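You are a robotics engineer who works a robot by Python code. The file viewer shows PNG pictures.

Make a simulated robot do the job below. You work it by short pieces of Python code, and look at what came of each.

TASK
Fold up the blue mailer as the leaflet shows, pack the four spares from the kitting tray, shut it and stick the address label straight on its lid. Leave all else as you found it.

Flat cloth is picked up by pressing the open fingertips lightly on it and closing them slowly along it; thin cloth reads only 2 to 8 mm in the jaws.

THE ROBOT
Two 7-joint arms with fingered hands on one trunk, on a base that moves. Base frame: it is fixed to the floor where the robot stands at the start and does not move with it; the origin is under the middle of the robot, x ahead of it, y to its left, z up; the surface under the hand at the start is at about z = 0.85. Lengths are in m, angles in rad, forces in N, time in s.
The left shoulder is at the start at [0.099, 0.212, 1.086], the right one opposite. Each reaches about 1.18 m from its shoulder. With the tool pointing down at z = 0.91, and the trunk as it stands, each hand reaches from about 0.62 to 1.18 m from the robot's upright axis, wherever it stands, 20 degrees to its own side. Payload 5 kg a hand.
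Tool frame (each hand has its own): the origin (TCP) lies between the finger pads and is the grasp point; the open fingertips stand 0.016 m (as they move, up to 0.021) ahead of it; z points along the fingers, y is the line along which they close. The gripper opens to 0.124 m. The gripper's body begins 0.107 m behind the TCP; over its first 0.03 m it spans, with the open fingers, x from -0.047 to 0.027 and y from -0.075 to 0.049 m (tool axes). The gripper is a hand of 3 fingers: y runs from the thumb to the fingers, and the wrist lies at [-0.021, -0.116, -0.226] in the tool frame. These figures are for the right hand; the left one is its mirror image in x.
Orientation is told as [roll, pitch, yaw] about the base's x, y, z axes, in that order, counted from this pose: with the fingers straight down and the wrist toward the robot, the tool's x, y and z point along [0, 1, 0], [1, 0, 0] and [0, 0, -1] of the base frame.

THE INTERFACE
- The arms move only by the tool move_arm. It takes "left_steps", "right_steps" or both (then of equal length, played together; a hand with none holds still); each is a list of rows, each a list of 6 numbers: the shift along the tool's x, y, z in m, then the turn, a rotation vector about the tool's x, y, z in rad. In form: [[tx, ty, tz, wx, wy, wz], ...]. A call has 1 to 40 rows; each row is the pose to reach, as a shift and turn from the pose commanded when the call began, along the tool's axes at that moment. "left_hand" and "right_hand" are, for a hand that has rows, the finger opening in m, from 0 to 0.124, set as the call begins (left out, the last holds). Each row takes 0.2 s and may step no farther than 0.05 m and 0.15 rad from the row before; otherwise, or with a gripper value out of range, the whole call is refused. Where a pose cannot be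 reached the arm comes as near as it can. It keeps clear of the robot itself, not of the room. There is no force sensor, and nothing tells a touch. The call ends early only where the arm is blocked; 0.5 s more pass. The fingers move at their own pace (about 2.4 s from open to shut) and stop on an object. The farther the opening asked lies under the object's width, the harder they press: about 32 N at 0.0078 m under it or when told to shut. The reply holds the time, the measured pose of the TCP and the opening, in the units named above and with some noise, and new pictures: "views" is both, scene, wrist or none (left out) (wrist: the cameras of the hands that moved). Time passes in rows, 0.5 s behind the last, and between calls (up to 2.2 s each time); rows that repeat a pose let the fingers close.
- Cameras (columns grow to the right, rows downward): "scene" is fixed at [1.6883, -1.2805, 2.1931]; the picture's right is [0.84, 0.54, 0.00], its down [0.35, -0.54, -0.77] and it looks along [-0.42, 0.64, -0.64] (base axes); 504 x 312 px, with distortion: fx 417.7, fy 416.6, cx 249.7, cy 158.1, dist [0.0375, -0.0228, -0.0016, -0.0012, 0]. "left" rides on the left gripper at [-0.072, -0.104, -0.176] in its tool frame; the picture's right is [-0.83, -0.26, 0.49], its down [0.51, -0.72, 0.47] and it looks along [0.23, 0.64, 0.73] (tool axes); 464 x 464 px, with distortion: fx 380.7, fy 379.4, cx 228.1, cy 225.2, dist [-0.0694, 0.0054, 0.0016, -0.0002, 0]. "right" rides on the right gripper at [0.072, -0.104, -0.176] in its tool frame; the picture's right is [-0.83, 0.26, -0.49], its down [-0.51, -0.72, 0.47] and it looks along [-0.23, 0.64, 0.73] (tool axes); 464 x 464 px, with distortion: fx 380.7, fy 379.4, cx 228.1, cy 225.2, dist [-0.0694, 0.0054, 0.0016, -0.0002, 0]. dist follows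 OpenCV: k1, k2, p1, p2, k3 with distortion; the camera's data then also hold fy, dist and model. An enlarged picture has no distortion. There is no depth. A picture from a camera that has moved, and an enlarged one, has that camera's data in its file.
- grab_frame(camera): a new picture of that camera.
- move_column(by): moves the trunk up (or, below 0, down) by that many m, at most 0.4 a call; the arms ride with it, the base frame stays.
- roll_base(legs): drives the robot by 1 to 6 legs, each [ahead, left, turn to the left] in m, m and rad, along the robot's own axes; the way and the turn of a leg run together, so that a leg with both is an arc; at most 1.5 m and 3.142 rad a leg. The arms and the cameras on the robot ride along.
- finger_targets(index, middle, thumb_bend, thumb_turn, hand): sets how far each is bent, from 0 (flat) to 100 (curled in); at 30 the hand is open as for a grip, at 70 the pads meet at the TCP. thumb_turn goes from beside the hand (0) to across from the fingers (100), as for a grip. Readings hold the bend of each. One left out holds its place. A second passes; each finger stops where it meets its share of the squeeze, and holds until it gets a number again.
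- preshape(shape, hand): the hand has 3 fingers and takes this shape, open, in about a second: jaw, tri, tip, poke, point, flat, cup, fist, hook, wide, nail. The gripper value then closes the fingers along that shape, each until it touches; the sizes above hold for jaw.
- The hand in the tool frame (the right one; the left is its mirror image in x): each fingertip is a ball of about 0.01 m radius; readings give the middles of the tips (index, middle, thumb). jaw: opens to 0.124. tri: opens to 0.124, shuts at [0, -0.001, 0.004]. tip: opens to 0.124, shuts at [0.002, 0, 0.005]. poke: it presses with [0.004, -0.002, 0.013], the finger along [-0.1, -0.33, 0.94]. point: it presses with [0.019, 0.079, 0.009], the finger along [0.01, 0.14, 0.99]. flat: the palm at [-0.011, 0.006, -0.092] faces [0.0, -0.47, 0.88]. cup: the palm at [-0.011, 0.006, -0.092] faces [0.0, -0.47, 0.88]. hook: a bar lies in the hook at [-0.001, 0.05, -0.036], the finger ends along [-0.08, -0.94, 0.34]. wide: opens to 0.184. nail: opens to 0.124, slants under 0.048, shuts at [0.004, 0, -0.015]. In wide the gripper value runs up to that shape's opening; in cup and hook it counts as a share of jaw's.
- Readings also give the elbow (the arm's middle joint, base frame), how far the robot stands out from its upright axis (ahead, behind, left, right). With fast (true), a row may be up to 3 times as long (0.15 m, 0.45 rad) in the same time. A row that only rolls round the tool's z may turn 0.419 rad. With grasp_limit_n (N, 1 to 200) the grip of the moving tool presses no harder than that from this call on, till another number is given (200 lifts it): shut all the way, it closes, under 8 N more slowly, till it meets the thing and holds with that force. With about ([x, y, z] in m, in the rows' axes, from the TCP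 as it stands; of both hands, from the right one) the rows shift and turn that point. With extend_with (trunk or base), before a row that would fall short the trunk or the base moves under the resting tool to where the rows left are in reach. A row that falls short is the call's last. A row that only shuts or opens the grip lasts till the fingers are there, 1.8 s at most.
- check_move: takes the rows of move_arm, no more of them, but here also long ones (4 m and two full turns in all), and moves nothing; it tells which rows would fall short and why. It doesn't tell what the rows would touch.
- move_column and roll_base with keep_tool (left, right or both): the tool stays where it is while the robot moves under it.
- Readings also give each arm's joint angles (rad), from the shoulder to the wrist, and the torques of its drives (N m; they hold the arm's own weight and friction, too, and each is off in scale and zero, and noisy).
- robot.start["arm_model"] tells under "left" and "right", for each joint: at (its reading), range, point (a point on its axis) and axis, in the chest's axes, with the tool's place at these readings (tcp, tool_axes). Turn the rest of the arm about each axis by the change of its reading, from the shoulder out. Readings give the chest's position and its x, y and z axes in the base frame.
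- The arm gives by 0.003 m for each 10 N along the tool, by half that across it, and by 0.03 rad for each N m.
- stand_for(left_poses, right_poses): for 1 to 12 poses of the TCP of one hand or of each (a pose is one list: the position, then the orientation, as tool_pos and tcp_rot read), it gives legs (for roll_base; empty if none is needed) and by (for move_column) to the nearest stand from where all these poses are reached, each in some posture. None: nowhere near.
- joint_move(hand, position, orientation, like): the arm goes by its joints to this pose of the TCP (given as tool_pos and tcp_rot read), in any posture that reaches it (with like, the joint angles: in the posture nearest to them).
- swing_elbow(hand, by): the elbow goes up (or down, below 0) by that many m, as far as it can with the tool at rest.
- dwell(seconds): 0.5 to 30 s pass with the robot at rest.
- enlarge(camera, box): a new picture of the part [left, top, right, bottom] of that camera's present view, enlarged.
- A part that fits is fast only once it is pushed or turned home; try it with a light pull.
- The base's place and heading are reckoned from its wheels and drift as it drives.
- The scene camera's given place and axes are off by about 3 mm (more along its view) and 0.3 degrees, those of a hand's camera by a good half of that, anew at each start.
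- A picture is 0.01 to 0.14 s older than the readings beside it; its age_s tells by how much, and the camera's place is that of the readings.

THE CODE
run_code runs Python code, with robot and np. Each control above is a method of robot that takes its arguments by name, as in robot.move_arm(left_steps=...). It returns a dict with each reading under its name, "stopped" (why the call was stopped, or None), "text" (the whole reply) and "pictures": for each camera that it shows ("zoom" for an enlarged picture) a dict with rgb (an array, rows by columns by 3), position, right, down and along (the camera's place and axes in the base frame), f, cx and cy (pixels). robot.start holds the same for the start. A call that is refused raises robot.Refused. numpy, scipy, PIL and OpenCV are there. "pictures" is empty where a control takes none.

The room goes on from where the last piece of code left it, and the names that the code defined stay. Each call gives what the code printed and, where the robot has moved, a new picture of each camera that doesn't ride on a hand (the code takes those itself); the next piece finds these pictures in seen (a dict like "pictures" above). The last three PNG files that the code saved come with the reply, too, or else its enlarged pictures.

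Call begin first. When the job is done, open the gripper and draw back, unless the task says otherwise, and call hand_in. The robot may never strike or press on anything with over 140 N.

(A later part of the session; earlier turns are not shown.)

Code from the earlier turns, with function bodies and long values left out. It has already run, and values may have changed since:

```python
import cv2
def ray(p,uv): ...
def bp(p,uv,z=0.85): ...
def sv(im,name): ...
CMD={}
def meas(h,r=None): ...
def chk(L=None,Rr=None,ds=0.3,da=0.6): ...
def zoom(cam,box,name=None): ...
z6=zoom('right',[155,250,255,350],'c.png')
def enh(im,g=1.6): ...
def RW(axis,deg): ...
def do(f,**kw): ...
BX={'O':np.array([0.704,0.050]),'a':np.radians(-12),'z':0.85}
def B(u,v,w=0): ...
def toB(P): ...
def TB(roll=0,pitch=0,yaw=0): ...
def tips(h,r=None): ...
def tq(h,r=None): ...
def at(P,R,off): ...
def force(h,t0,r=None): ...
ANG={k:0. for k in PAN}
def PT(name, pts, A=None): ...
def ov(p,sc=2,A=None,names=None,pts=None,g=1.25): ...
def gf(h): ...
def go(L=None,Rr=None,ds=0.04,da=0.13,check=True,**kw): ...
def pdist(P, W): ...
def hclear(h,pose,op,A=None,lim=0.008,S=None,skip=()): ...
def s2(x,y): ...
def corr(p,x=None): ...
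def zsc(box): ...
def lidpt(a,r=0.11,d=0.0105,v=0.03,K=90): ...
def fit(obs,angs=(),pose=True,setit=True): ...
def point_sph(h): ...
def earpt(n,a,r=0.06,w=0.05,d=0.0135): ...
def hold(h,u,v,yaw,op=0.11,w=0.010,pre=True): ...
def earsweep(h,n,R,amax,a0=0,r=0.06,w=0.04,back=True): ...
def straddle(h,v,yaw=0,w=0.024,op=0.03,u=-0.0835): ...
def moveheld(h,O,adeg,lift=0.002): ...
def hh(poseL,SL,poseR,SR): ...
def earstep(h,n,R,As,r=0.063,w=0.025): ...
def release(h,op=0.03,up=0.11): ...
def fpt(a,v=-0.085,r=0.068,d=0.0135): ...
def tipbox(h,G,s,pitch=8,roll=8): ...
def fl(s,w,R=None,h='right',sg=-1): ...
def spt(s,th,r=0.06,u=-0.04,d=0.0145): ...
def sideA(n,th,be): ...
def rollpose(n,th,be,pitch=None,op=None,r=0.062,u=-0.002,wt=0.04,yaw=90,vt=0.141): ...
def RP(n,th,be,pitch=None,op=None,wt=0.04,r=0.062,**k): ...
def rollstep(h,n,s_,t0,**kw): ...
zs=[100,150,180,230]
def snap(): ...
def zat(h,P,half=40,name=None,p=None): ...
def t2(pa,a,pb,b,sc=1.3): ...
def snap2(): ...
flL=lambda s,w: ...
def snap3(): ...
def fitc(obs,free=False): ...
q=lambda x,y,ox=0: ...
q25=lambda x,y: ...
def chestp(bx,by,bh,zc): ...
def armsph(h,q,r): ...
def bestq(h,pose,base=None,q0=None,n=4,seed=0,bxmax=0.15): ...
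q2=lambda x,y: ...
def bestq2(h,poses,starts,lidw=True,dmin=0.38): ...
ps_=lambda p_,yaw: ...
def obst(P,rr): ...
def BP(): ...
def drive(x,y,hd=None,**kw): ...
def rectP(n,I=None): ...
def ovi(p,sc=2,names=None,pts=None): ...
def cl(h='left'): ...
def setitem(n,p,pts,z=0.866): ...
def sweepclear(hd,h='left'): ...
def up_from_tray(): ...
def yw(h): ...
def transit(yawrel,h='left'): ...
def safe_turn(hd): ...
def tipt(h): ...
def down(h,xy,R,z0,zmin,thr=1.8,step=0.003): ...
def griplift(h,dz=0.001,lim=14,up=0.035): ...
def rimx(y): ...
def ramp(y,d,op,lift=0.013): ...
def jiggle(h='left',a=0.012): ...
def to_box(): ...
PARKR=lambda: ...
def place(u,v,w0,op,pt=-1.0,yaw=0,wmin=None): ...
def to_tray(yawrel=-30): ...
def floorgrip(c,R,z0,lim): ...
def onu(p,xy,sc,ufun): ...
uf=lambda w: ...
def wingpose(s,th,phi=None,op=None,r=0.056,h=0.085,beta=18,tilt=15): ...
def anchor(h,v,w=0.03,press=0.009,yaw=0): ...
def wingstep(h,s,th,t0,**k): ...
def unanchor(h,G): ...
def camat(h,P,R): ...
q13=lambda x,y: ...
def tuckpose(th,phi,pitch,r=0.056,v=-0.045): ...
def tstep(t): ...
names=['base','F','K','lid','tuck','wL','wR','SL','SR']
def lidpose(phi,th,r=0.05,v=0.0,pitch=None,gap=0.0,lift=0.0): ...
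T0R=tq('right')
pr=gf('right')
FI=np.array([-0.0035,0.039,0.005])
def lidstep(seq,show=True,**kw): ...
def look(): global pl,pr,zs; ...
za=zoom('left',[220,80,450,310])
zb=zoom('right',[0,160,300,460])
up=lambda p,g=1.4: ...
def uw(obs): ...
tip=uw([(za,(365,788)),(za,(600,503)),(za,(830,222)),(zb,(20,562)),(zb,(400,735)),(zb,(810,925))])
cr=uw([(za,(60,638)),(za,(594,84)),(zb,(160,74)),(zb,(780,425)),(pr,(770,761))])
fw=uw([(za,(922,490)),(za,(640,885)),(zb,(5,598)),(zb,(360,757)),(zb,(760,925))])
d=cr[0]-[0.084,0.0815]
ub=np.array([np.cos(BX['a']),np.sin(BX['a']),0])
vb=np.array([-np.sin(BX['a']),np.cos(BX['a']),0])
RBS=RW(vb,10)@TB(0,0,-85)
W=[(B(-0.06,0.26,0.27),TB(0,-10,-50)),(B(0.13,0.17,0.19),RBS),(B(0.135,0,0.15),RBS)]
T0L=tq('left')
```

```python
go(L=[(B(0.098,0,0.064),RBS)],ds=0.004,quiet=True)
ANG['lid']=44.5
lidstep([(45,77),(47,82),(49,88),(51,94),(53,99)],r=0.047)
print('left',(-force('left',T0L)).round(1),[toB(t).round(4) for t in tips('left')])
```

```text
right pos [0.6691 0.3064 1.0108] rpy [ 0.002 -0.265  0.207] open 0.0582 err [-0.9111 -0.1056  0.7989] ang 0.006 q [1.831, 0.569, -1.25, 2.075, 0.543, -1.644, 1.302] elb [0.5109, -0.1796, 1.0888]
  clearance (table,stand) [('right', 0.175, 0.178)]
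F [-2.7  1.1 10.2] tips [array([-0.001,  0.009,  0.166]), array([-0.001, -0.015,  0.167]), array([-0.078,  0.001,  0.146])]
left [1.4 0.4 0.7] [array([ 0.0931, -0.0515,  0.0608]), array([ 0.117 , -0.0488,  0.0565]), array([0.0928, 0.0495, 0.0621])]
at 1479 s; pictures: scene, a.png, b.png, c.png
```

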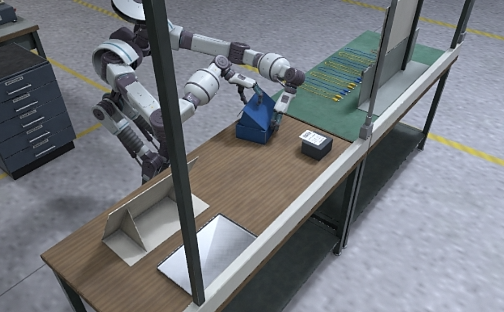

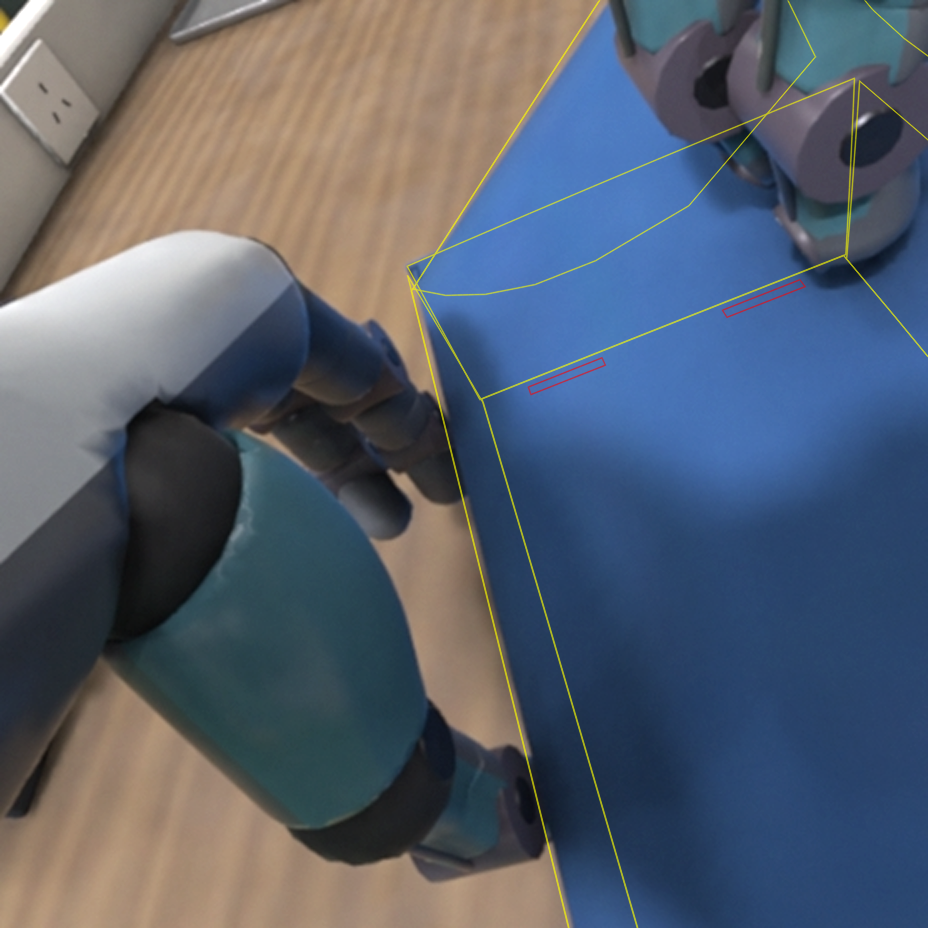

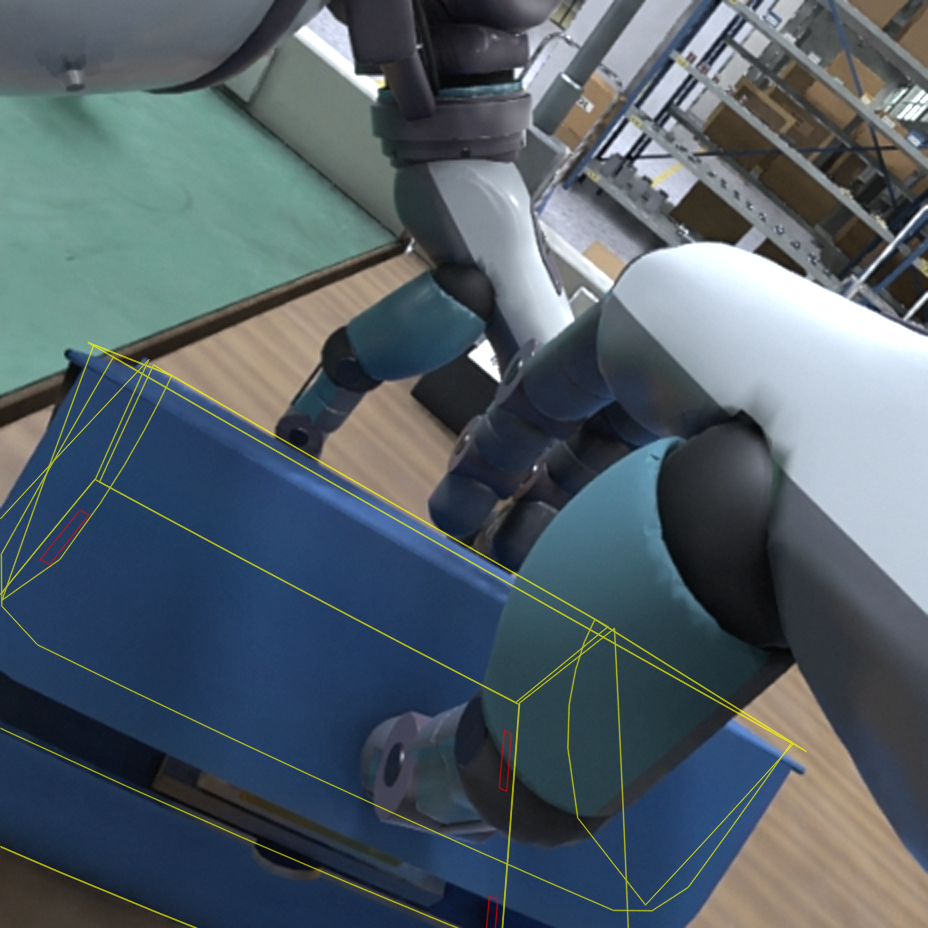

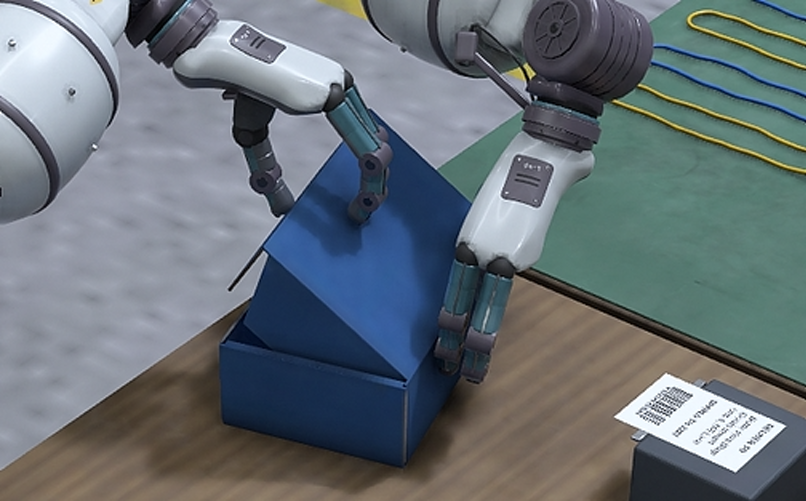

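```python
def onv(p,xy,sc,vv):
    o,v=ray(p,(np.array(xy)+.5)/sc-.5);o_=toB(o);v_=toB(o+v)-o_
    return (o_+(vv-o_[1])/v_[1]*v_).round(4)
def scz():
    global z6
    z6=zoom('scene',[236,98,288,146]);sv(enh(cv2.resize(np.asarray(z6['rgb']).astype(np.uint8),None,fx=2,fy=2,interpolation=cv2.INTER_CUBIC),1.5),'c.png')
scz()
zb=zoom('right',[0,160,300,460]);sv(up(zb,1.8),'b.png')
for n,xy,vv in[('FRtop',(221,343),-0.1285),('BRtop',(408,379),-0.1285),('crease',(264,247),-0.1165),('tip',(231,291),-0.104)]:print(n,onv(zs,xy,1.6,vv))
```

```text
FRtop [-0.0839 -0.1285  0.0733]
BRtop [ 0.0819 -0.1285  0.0793]
crease [-0.0486 -0.1165  0.1698]
tip [-0.0841 -0.104   0.1101]
at 1479 s; pictures: c.png, b.png
```

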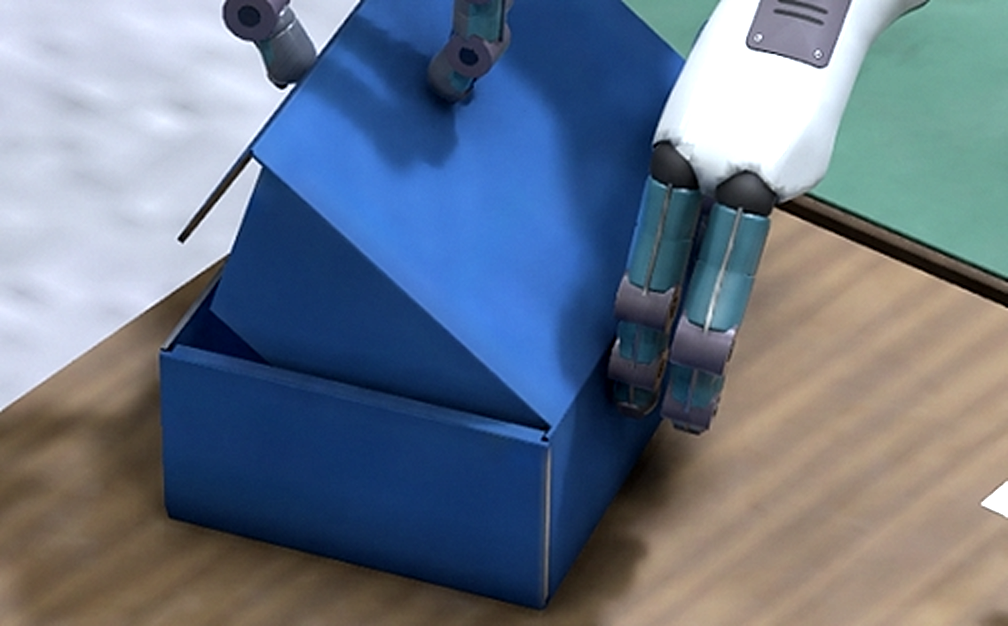

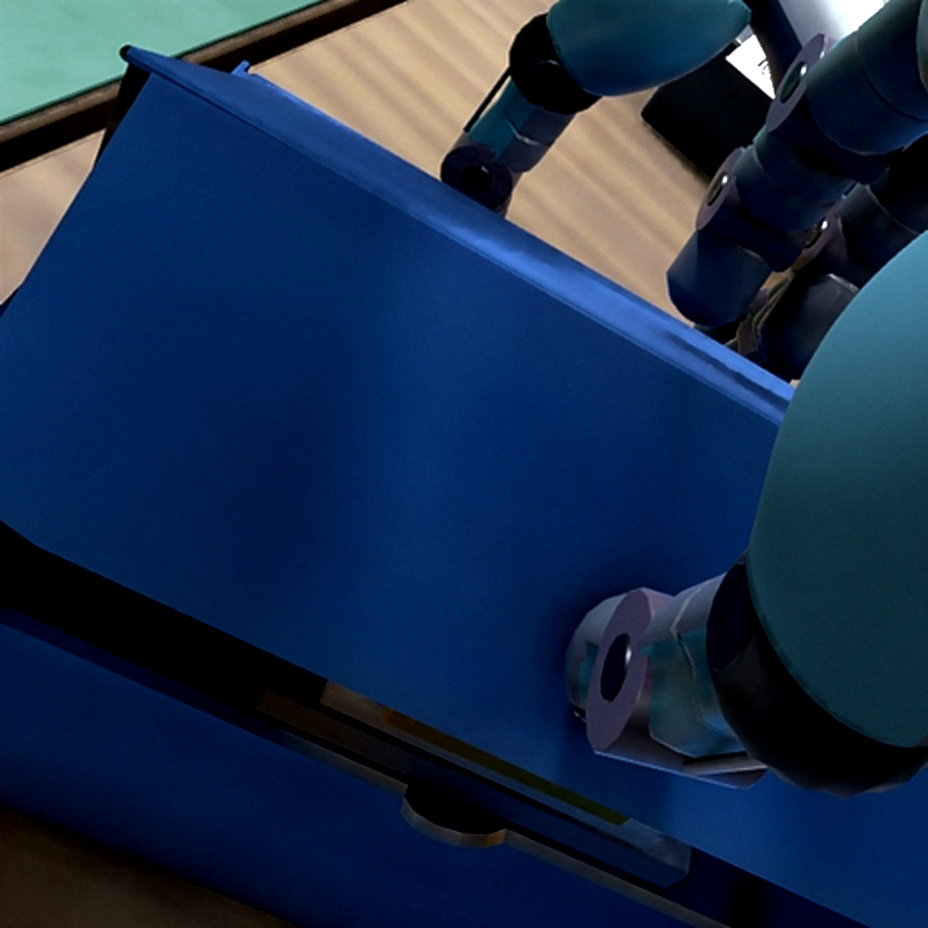

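```python
print('tip',uw([(zb,(40,547)),(zb,(330,680)),(zb,(850,918)),(z6,(179,239))]))
print('crease',uw([(zb,(150,72)),(zb,(778,425)),(z6,(252,150)),(z6,(358,2))]))
print('wall inner',uw([(zb,(10,610)),(zb,(405,783)),(zb,(720,922)),(z6,(167,348)),(z6,(220,275))]))
print('hinge',uw([(zb,(255,75)),(zb,(660,305)),(z6,(552,428)),(z6,(605,362))]))
for n,xy,vv in[('FRtop',(161,352),-0.1285),('BRtop',(545,441),-0.1285),('FRbot',(167,515),-0.1285),('BRbot',(543,607),-0.1285),('crease',(252,151),-0.1165),('tip',(179,239),-0.10)]:print(n,onv(z6,xy,2,vv))
```

```text
tip (array([-0.0855,  0.1128]), array([-0.5, -0.1,  0.7, -0. ]))
crease (array([-0.045 ,  0.1775]), array([ 0. , -0. , -0.2,  0.2]))
wall inner (array([-0.08  ,  0.0785]), array([-0.4, -0.1,  0.4,  0.2, -0.2]))
hinge (array([0.0853, 0.079 ]), array([ 0.4, -0.4,  2.3, -2.3]))
FRtop [-0.0769 -0.1285  0.0865]
BRtop [ 0.0858 -0.1285  0.0853]
FRbot [-0.0762 -0.1285  0.0053]
BRbot [ 0.087  -0.1285  0.0033]
crease [-0.0414 -0.1165  0.1828]
tip [-0.0801 -0.1     0.122 ]
at 1479 s; pictures: none, as the robot has not moved
```

```python
lidstep([(55,104),(57,108),(59.5,111)],show=False,r=0.047)
print('left',(-force('left',T0L)).round(1),[toB(t).round(4) for t in tips('left')])
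pr=gf('right');sv(ov(pr,names=names,g=1.5),'a.png')
scz();zb=zoom('right',[0,160,300,460]);sv(up(zb,1.8),'b.png')
```

```text
right pos [0.6694 0.3073 0.9891] rpy [ 0.003 -0.382  0.207] open 0.0582 err [-1.0044  0.7116 -1.0363] ang 0.006 q [1.784, 0.586, -1.3, 2.121, 0.365, -1.607, 1.347] elb [0.5037, -0.1887, 1.0713]
  clearance (table,stand) [('right', 0.155, 0.171)]
F [-2.2  1.6 11. ] tips [array([-0.001,  0.01 ,  0.149]), array([-0.002, -0.014,  0.15 ]), array([-0.075,  0.002,  0.12 ])]
left [1.4 1.2 1.3] [array([ 0.0936, -0.051 ,  0.0615]), array([ 0.1175, -0.0483,  0.0572]), array([0.0939, 0.0503, 0.062 ])]
at 1480 s; pictures: scene, a.png, c.png, b.png
```

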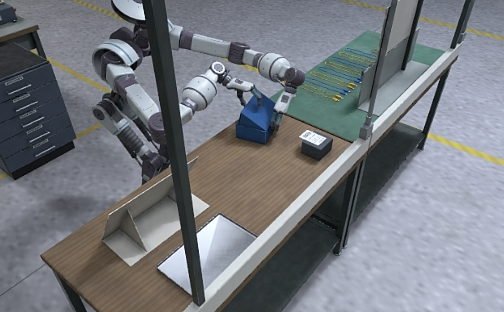

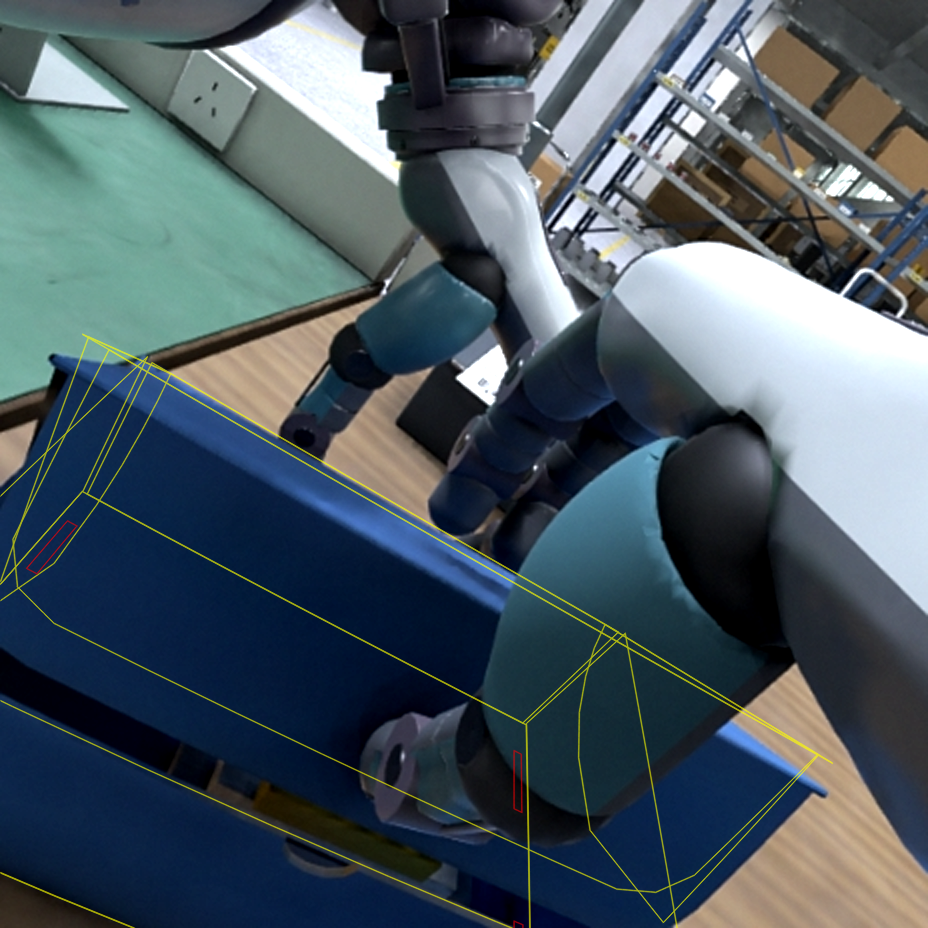

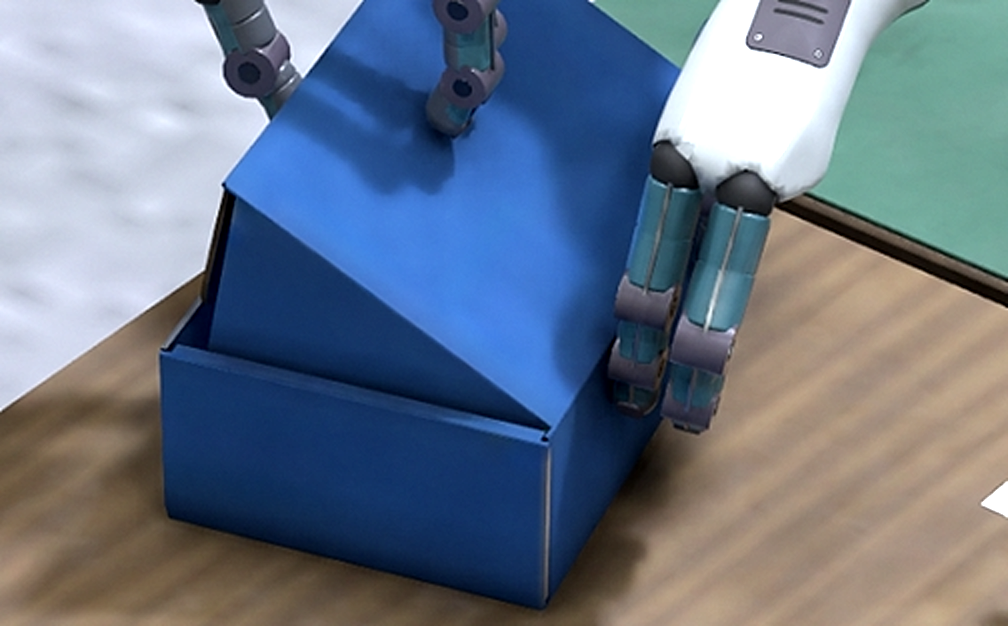

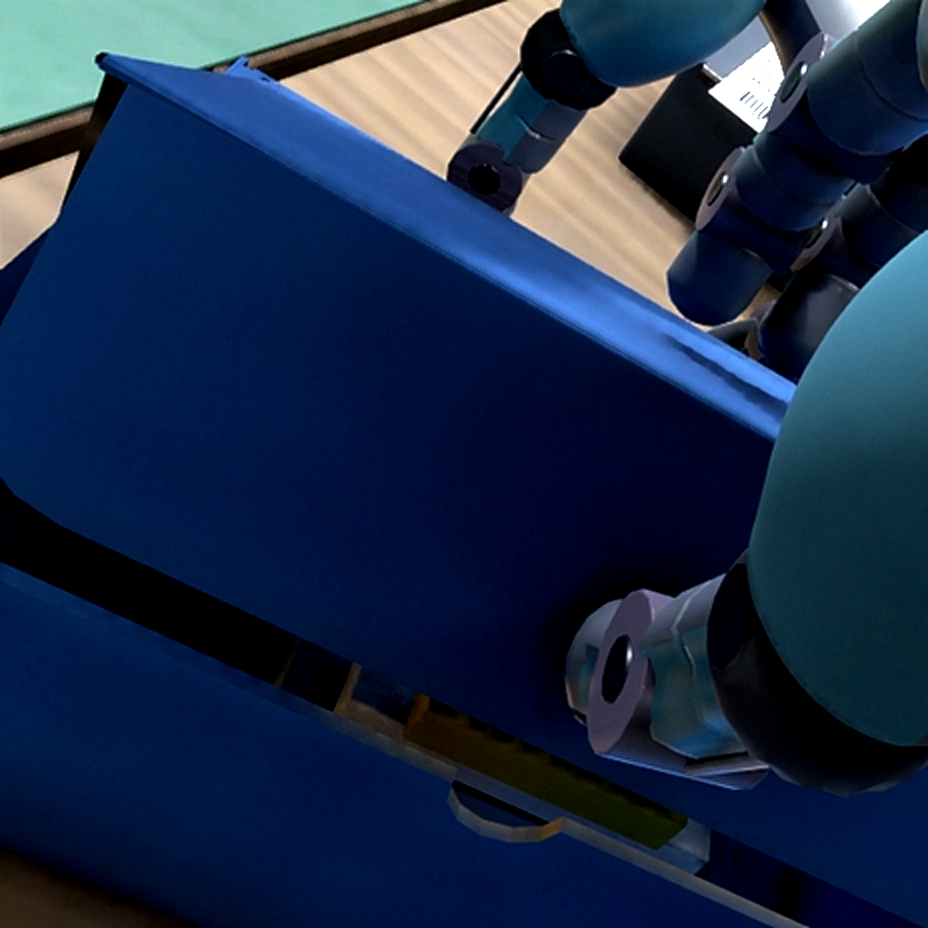

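```python
cr=uw([(zb,(125,80)),(zb,(772,440)),(z6,(224,184)),(z6,(360,2))]);print('crease',cr)
wi=uw([(zb,(10,565)),(zb,(455,768)),(zb,(805,924)),(z6,(167,348)),(z6,(200,302))]);print('wall inner',wi)
# tip on the sight line at 0.0763 from the crease
for xy in [(65,525),(430,697),(920,922)]:
    o,v=ray(zb,q2(*xy));o_=toB(o);v_=toB(o+v)-o_;o2=o_[[0,2]];v2=v_[[0,2]]/np.linalg.norm(v_[[0,2]])
    b=v2@(o2-cr[0]);c=(o2-cr[0])@(o2-cr[0])-0.0763**2;t=-b+np.sqrt(b*b-c);P=o2+t*v2;d=P-cr[0]
    print(P.round(4),'dir %.1f'%np.degrees(np.arctan2(-d[0],d[1])))
d=cr[0]-[0.085,0.079];print('lid',np.linalg.norm(d),np.degrees(np.arctan2(-d[0],d[1])))
a=onv(z6,(227,190),2,-0.11);b=onv(z6,(206,270),2,-0.11);d=b-a;print(a,b,np.degrees(np.arctan2(-d[0],d[2])))
```

```text
crease (array([-0.056 ,  0.1588]), array([ 0.2, -0.2,  0.7, -0.7]))
wall inner (array([-0.0797,  0.0794]), array([-0.6,  0.2,  0.4,  0.1, -0.1]))
[-0.0717  0.0841] dir 168.1
[-0.0728  0.0844] dir 167.3
[-0.0732  0.0845] dir 167.0
lid 0.1620155548087899 60.491985528008044
[-0.0549 -0.11    0.1575] [-0.0645 -0.11    0.1173] 166.56897112931833
at 1480 s; pictures: none, as the robot has not moved
```

```python
lidstep([(62,110),(65,109),(68,107)],show=False,r=0.046)
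print('left',(-force('left',T0L)).round(1),[toB(t).round(4) for t in tips('left')])
pr=gf('right');sv(up(pr,1.5),'a.png')
scz()
```

```text
right pos [0.6607 0.3059 0.9733] rpy [-0.002 -0.519  0.215] open 0.0574 err [0.114  1.3783 0.2617] ang 0.007 q [1.745, 0.606, -1.374, 2.182, 0.157, -1.599, 1.41] elb [0.497, -0.1956, 1.0497]
  clearance (table,stand) [('right', 0.139, 0.165)]
F [ 3.   3.9 10.1] tips [array([-0.012,  0.011,  0.138]), array([-0.012, -0.013,  0.139]), array([-0.081,  0.001,  0.1  ])]
left [-1.4  1.6  1.4] [array([ 0.0939, -0.0507,  0.0613]), array([ 0.1178, -0.0481,  0.057 ]), array([0.094 , 0.0505, 0.0616])]
at 1482 s; pictures: scene, a.png, c.png
```

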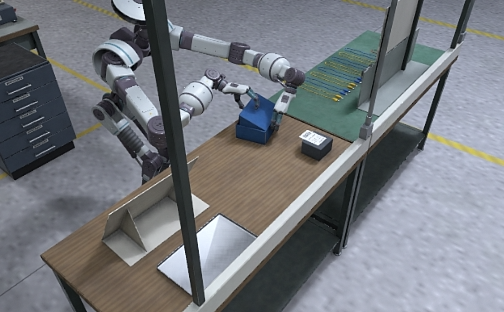

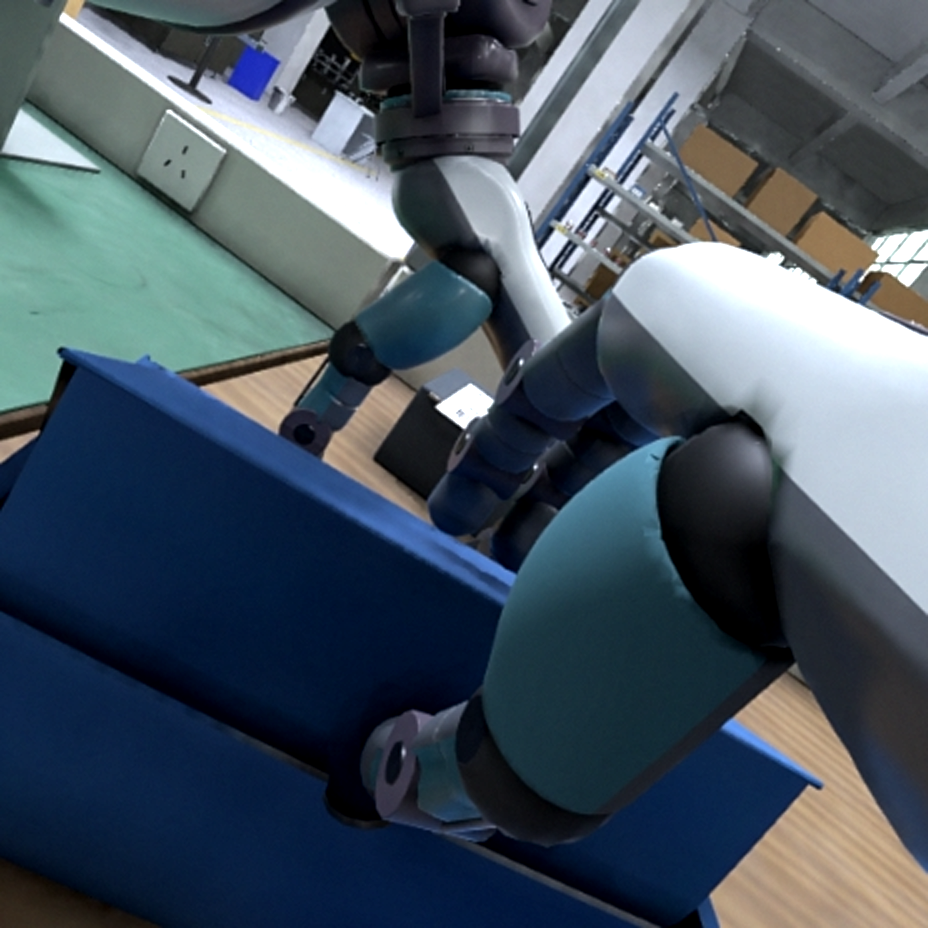

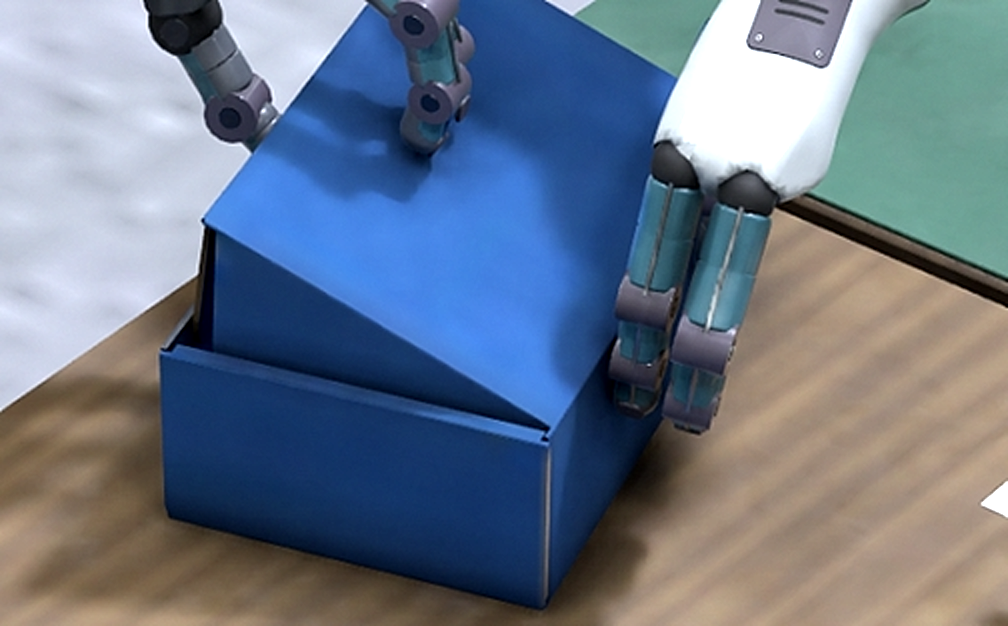

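```python
def fingpose(phi,pitch,s=0.111,n=0.0135,v=-0.001):
    a=np.radians(phi);P=B(0.084-s*np.sin(a)+n*np.cos(a),v,0.0805+s*np.cos(a)+n*np.sin(a))
    return at(P,TB(0,pitch,0),FI)
print(toB(fingpose(66,-30)[0]+fingpose(66,-30)[1]@FI))
go(Rr=[fingpose(67.5,-27),fingpose(69,-20),fingpose(71,-10),fingpose(73,0)],ds=0.006,da=0.05)
print('F',(-force('right',T0R)).round(1),'tips',[toB(t).round(3) for t in tips('right')])
go(Rr=[fingpose(77,0),fingpose(81,0)],ds=0.005,da=0.05)
print('F',(-force('right',T0R)).round(1),'tips',[toB(t).round(3) for t in tips('right')])
pr=gf('right');sv(up(pr,1.5),'a.png');pl=gf('left');sv(up(pl,1.3),'b.png')
scz()
```

```text
[-0.0119 -0.001   0.138 ]
right pos [0.6526 0.3043 0.9816] rpy [-0.001 -0.006  0.209] open 0.0575 err [ 0.847  -0.0996  0.7366] ang 0.006 q [1.817, 0.536, -1.197, 1.979, 0.78, -1.698, 1.241] elb [0.5172, -0.1654, 1.0837]
  clearance (table,stand) [('right', 0.167, 0.179)]
F [4.8 3.3 6. ] tips [array([-0.018,  0.01 ,  0.127]), array([-0.018, -0.013,  0.126]), array([-0.096,  0.003,  0.129])]
right pos [0.6469 0.303  0.9653] rpy [-0.001 -0.006  0.207] open 0.0579 err [ 0.3517 -0.3041 -0.898 ] ang 0.006 q [1.805, 0.545, -1.22, 1.993, 0.764, -1.684, 1.26] elb [0.5136, -0.1712, 1.0748]
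  clearance (table,stand) [('right', 0.162, 0.177)]
F [ 2.   0.7 10.4] tips [array([-0.023,  0.01 ,  0.11 ]), array([-0.025, -0.013,  0.112]), array([-0.102,  0.003,  0.112])]
at 1485 s; pictures: scene, a.png, b.png, c.png
```

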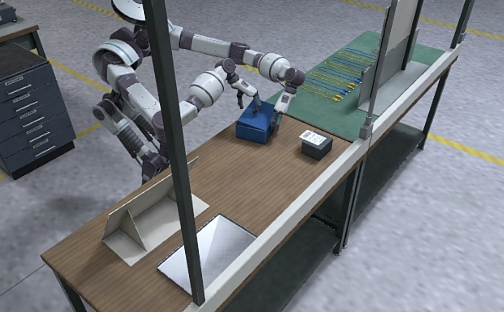

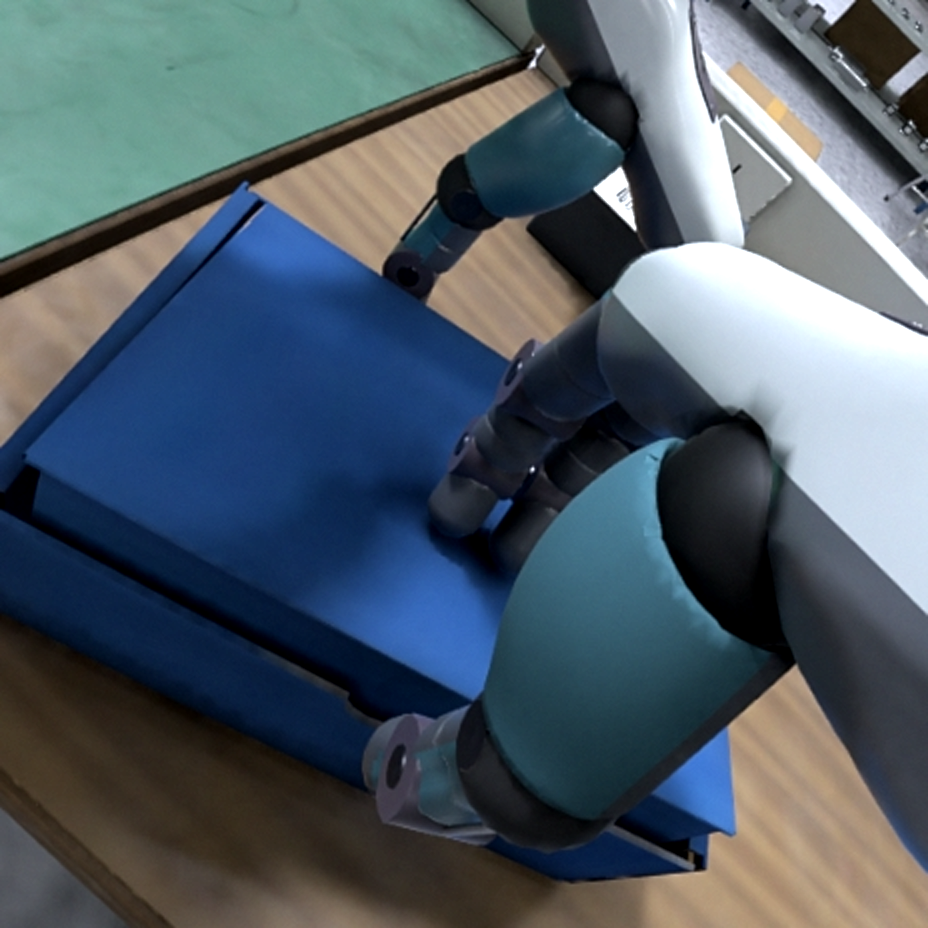

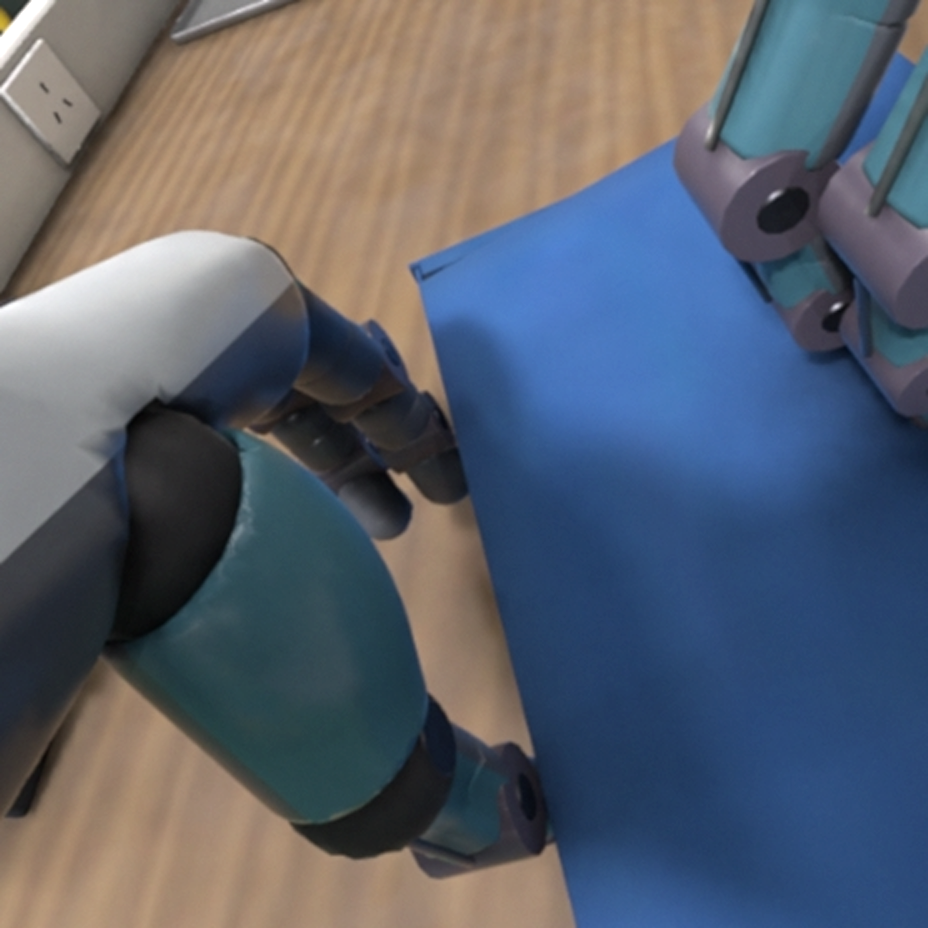

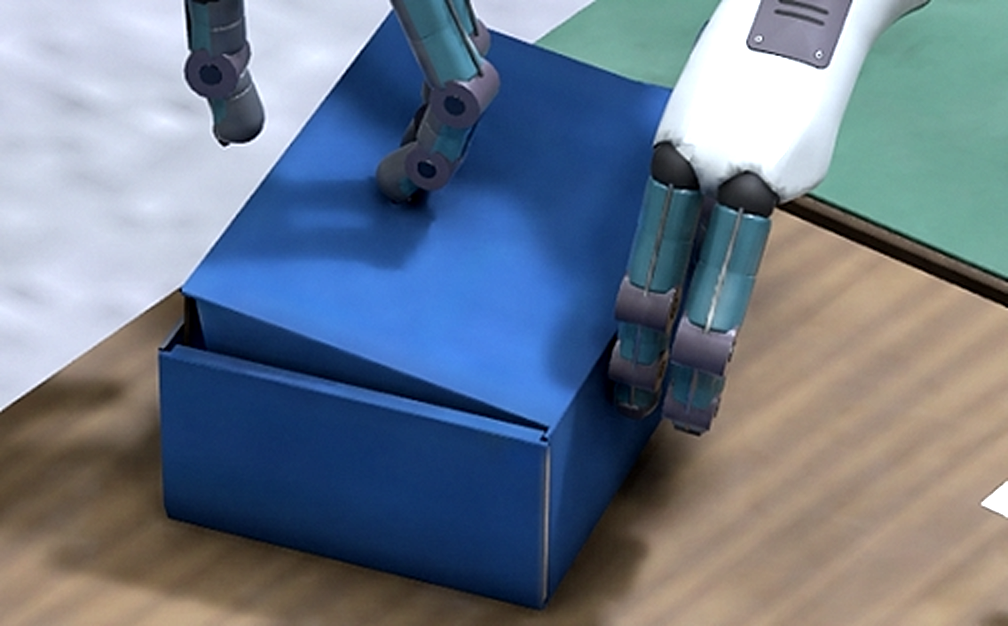

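```python
t1=tq('right')
for ph in (84,86.5,88,89.3,90.5,91.5,92.5):
    go(Rr=[fingpose(ph,0)],ds=0.003,da=0.05,quiet=True)
    F=-force('right',t1);e=(meas('right')[0]-CMD['right'][0])[2]*1000
    print(ph,'dF',F.round(1),'err %.1f'%e,'tips',[toB(t).round(4)[[0,2]] for t in tips('right')])
    if F[2]>6 or e>2.5:break
pr=gf('right');sv(up(pr,1.5),'a.png')
scz()
```

```text
84 dF [-2.  -1.  -1.3] err 0.4 tips [array([-0.0242,  0.1059]), array([-0.0241,  0.1056]), array([-0.102 ,  0.1079])]
86.5 dF [ 0.7  1.5 -3.9] err 1.4 tips [array([-0.0253,  0.1022]), array([-0.0242,  0.1021]), array([-0.1031,  0.1042])]
88 dF [-0.6 -1.2 -0.2] err -1.8 tips [array([-0.0265,  0.0961]), array([-0.0252,  0.0962]), array([-0.1042,  0.0981])]
89.3 dF [-1.8 -2.4 -1.2] err -0.4 tips [array([-0.0264,  0.0954]), array([-0.0272,  0.0959]), array([-0.105,  0.097])]
90.5 dF [ 1.4  1.1 -2.7] err -0.2 tips [array([-0.0255,  0.0932]), array([-0.0262,  0.0937]), array([-0.104 ,  0.0948])]
91.5 dF [ 1.1 -1.4 -0.8] err 0.9 tips [array([-0.0263,  0.0923]), array([-0.0269,  0.093 ]), array([-0.1047,  0.094 ])]
92.5 dF [ 2.3 -2.4  1.9] err 2.7 tips [array([-0.026 ,  0.0922]), array([-0.0267,  0.0929]), array([-0.1044,  0.0937])]
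at 1490 s; pictures: scene, a.png, c.png
```

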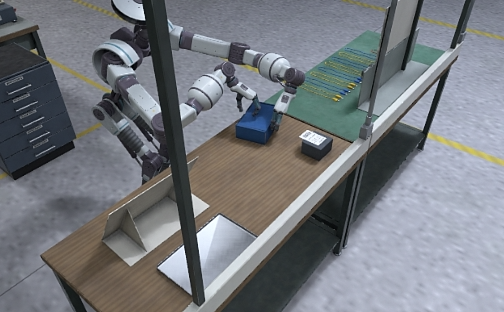

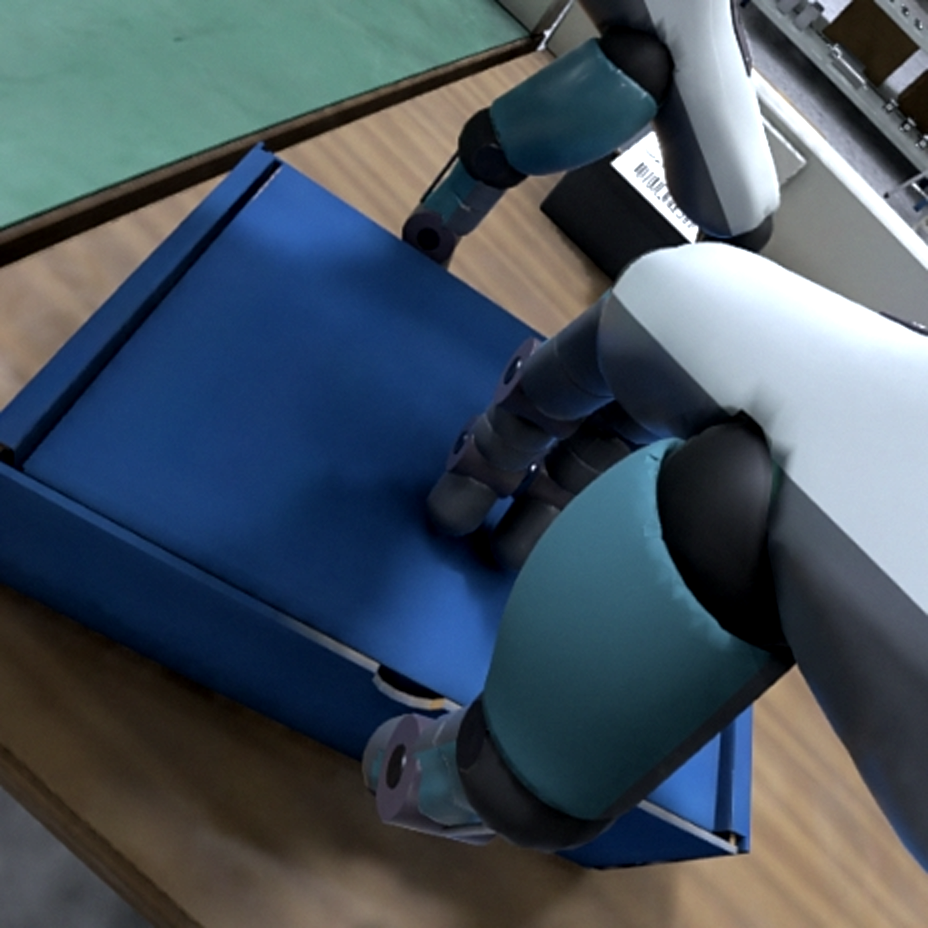

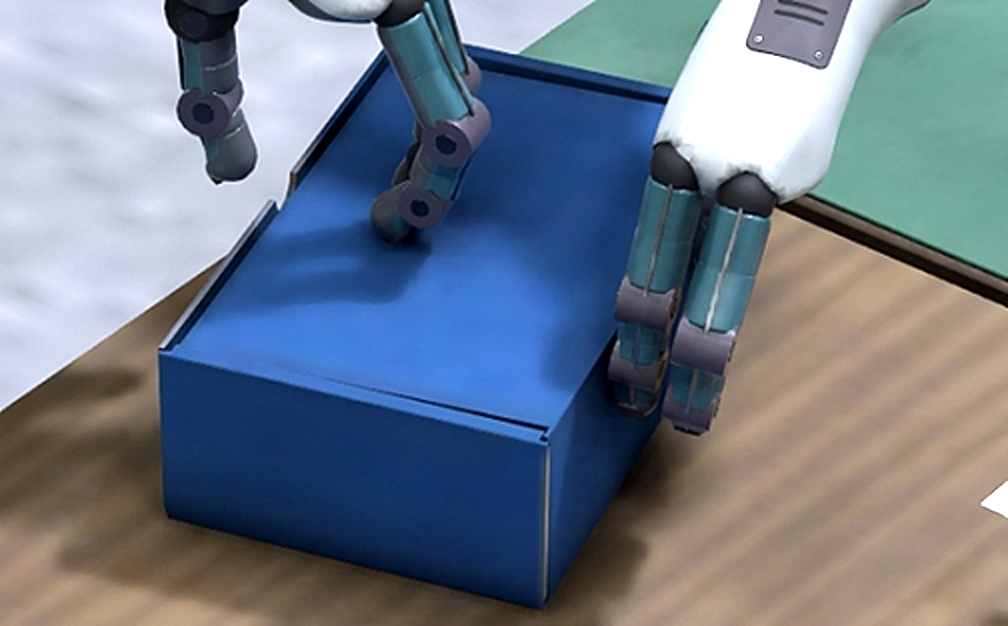

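```python
do('dwell',seconds=1.0)
p0,Rk=CMD['right']
go(Rr=[(p0+[0,0,0.016],Rk)],ds=0.002,quiet=True)
do('dwell',seconds=0.5)
scz();sv(up(gf('right'),1.5),'a.png')
print([toB(t).round(4) for t in tips('right')])
```

```text
[array([-0.0287,  0.0116,  0.1025]), array([-0.0287, -0.0118,  0.1036]), array([-0.1065,  0.0037,  0.1049])]
at 1493 s; pictures: scene, c.png, a.png
```

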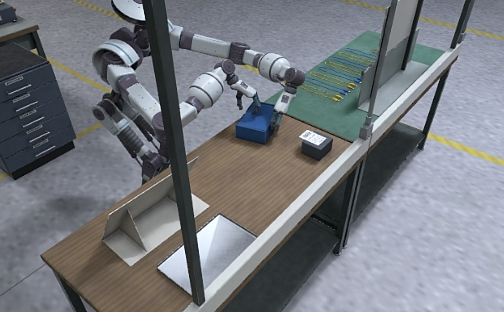

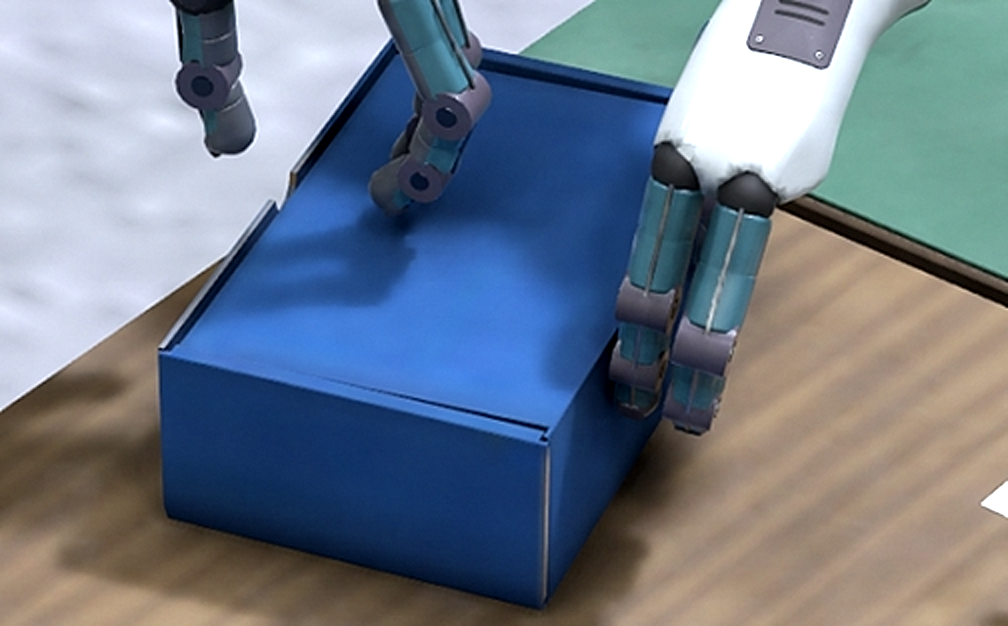

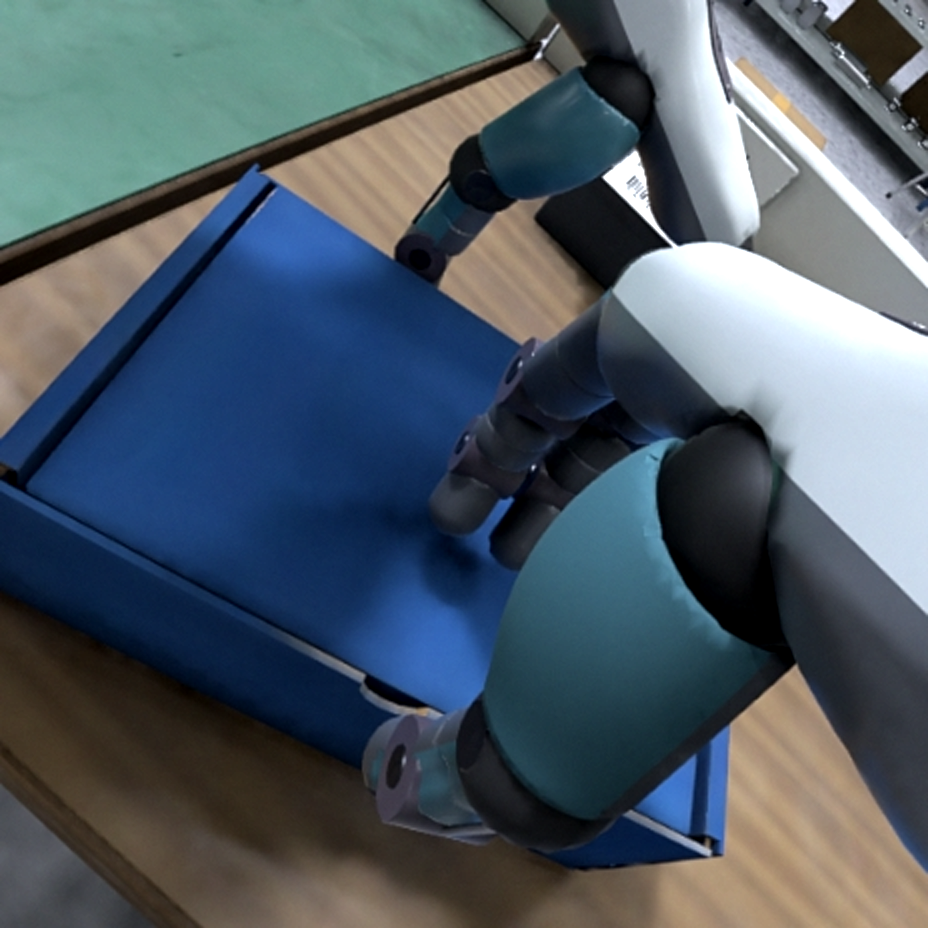

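```python
ANG['lid']=93;ANG['tuck']=88
go(Rr=[(CMD['right'][0]+[0,0,0.08],None)],L=[(B(0.115,0,0.066),RBS)],ds=0.02,quiet=True)
go(L=[(B(0.125,0,0.17),RBS)],ds=0.025,quiet=True)
go(Rr=[(B(-0.08,-0.15,0.22),TB(0,-10,0))],L=[(B(0.10,0.12,0.22),TB(0,0,-50))],ds=0.03)
go(L=[(B(0.13,0.10,0.2),TB(0,0,-10))],lh=0.01,ds=0.03)
pl=gf('left');pr=gf('right');sv(up(pl,1.2),'a.png');sv(ov(pr,names=['lid','F','SL','SR']),'b.png')
z=zoom('scene',[230,100,345,170]);sv(up(z,1.2),'c.png')
```

```text
left pos [0.7816 0.4512 1.0691] rpy [-0.001  0.001 -0.662] open 0.0811 err [ 0.2177 -0.5605 -0.9   ] ang 0.003 q [2.046, 0.644, -1.241, 1.379, 1.574, -1.213, -0.173] elb [0.3143, 0.7112, 1.1797]
right pos [0.6624 0.1494 1.0715] rpy [-0.003 -0.167  0.212] open 0.0586 err [ 1.5435 -1.0741  1.5   ] ang 0.009 q [1.845, 0.876, -1.059, 2.201, 0.84, -1.618, 1.133] elb [0.4562, -0.3161, 1.1215]
  clearance (table,stand) [('left', 0.333, 0.765), ('right', 0.212, 0.212)]
left pos [0.8164 0.4377 1.0483] rpy [-0.006 -0.001  0.036] open 0.008 err [ 1.5414 -0.6687 -1.7   ] ang 0.007 q [2.093, 0.586, -1.379, 1.454, 1.131, -1.251, 0.716] elb [0.3307, 0.6918, 1.1947]
  clearance (table,stand) [('left', 0.315, 0.7)]
at 1501 s; pictures: scene, a.png, b.png, c.png
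```

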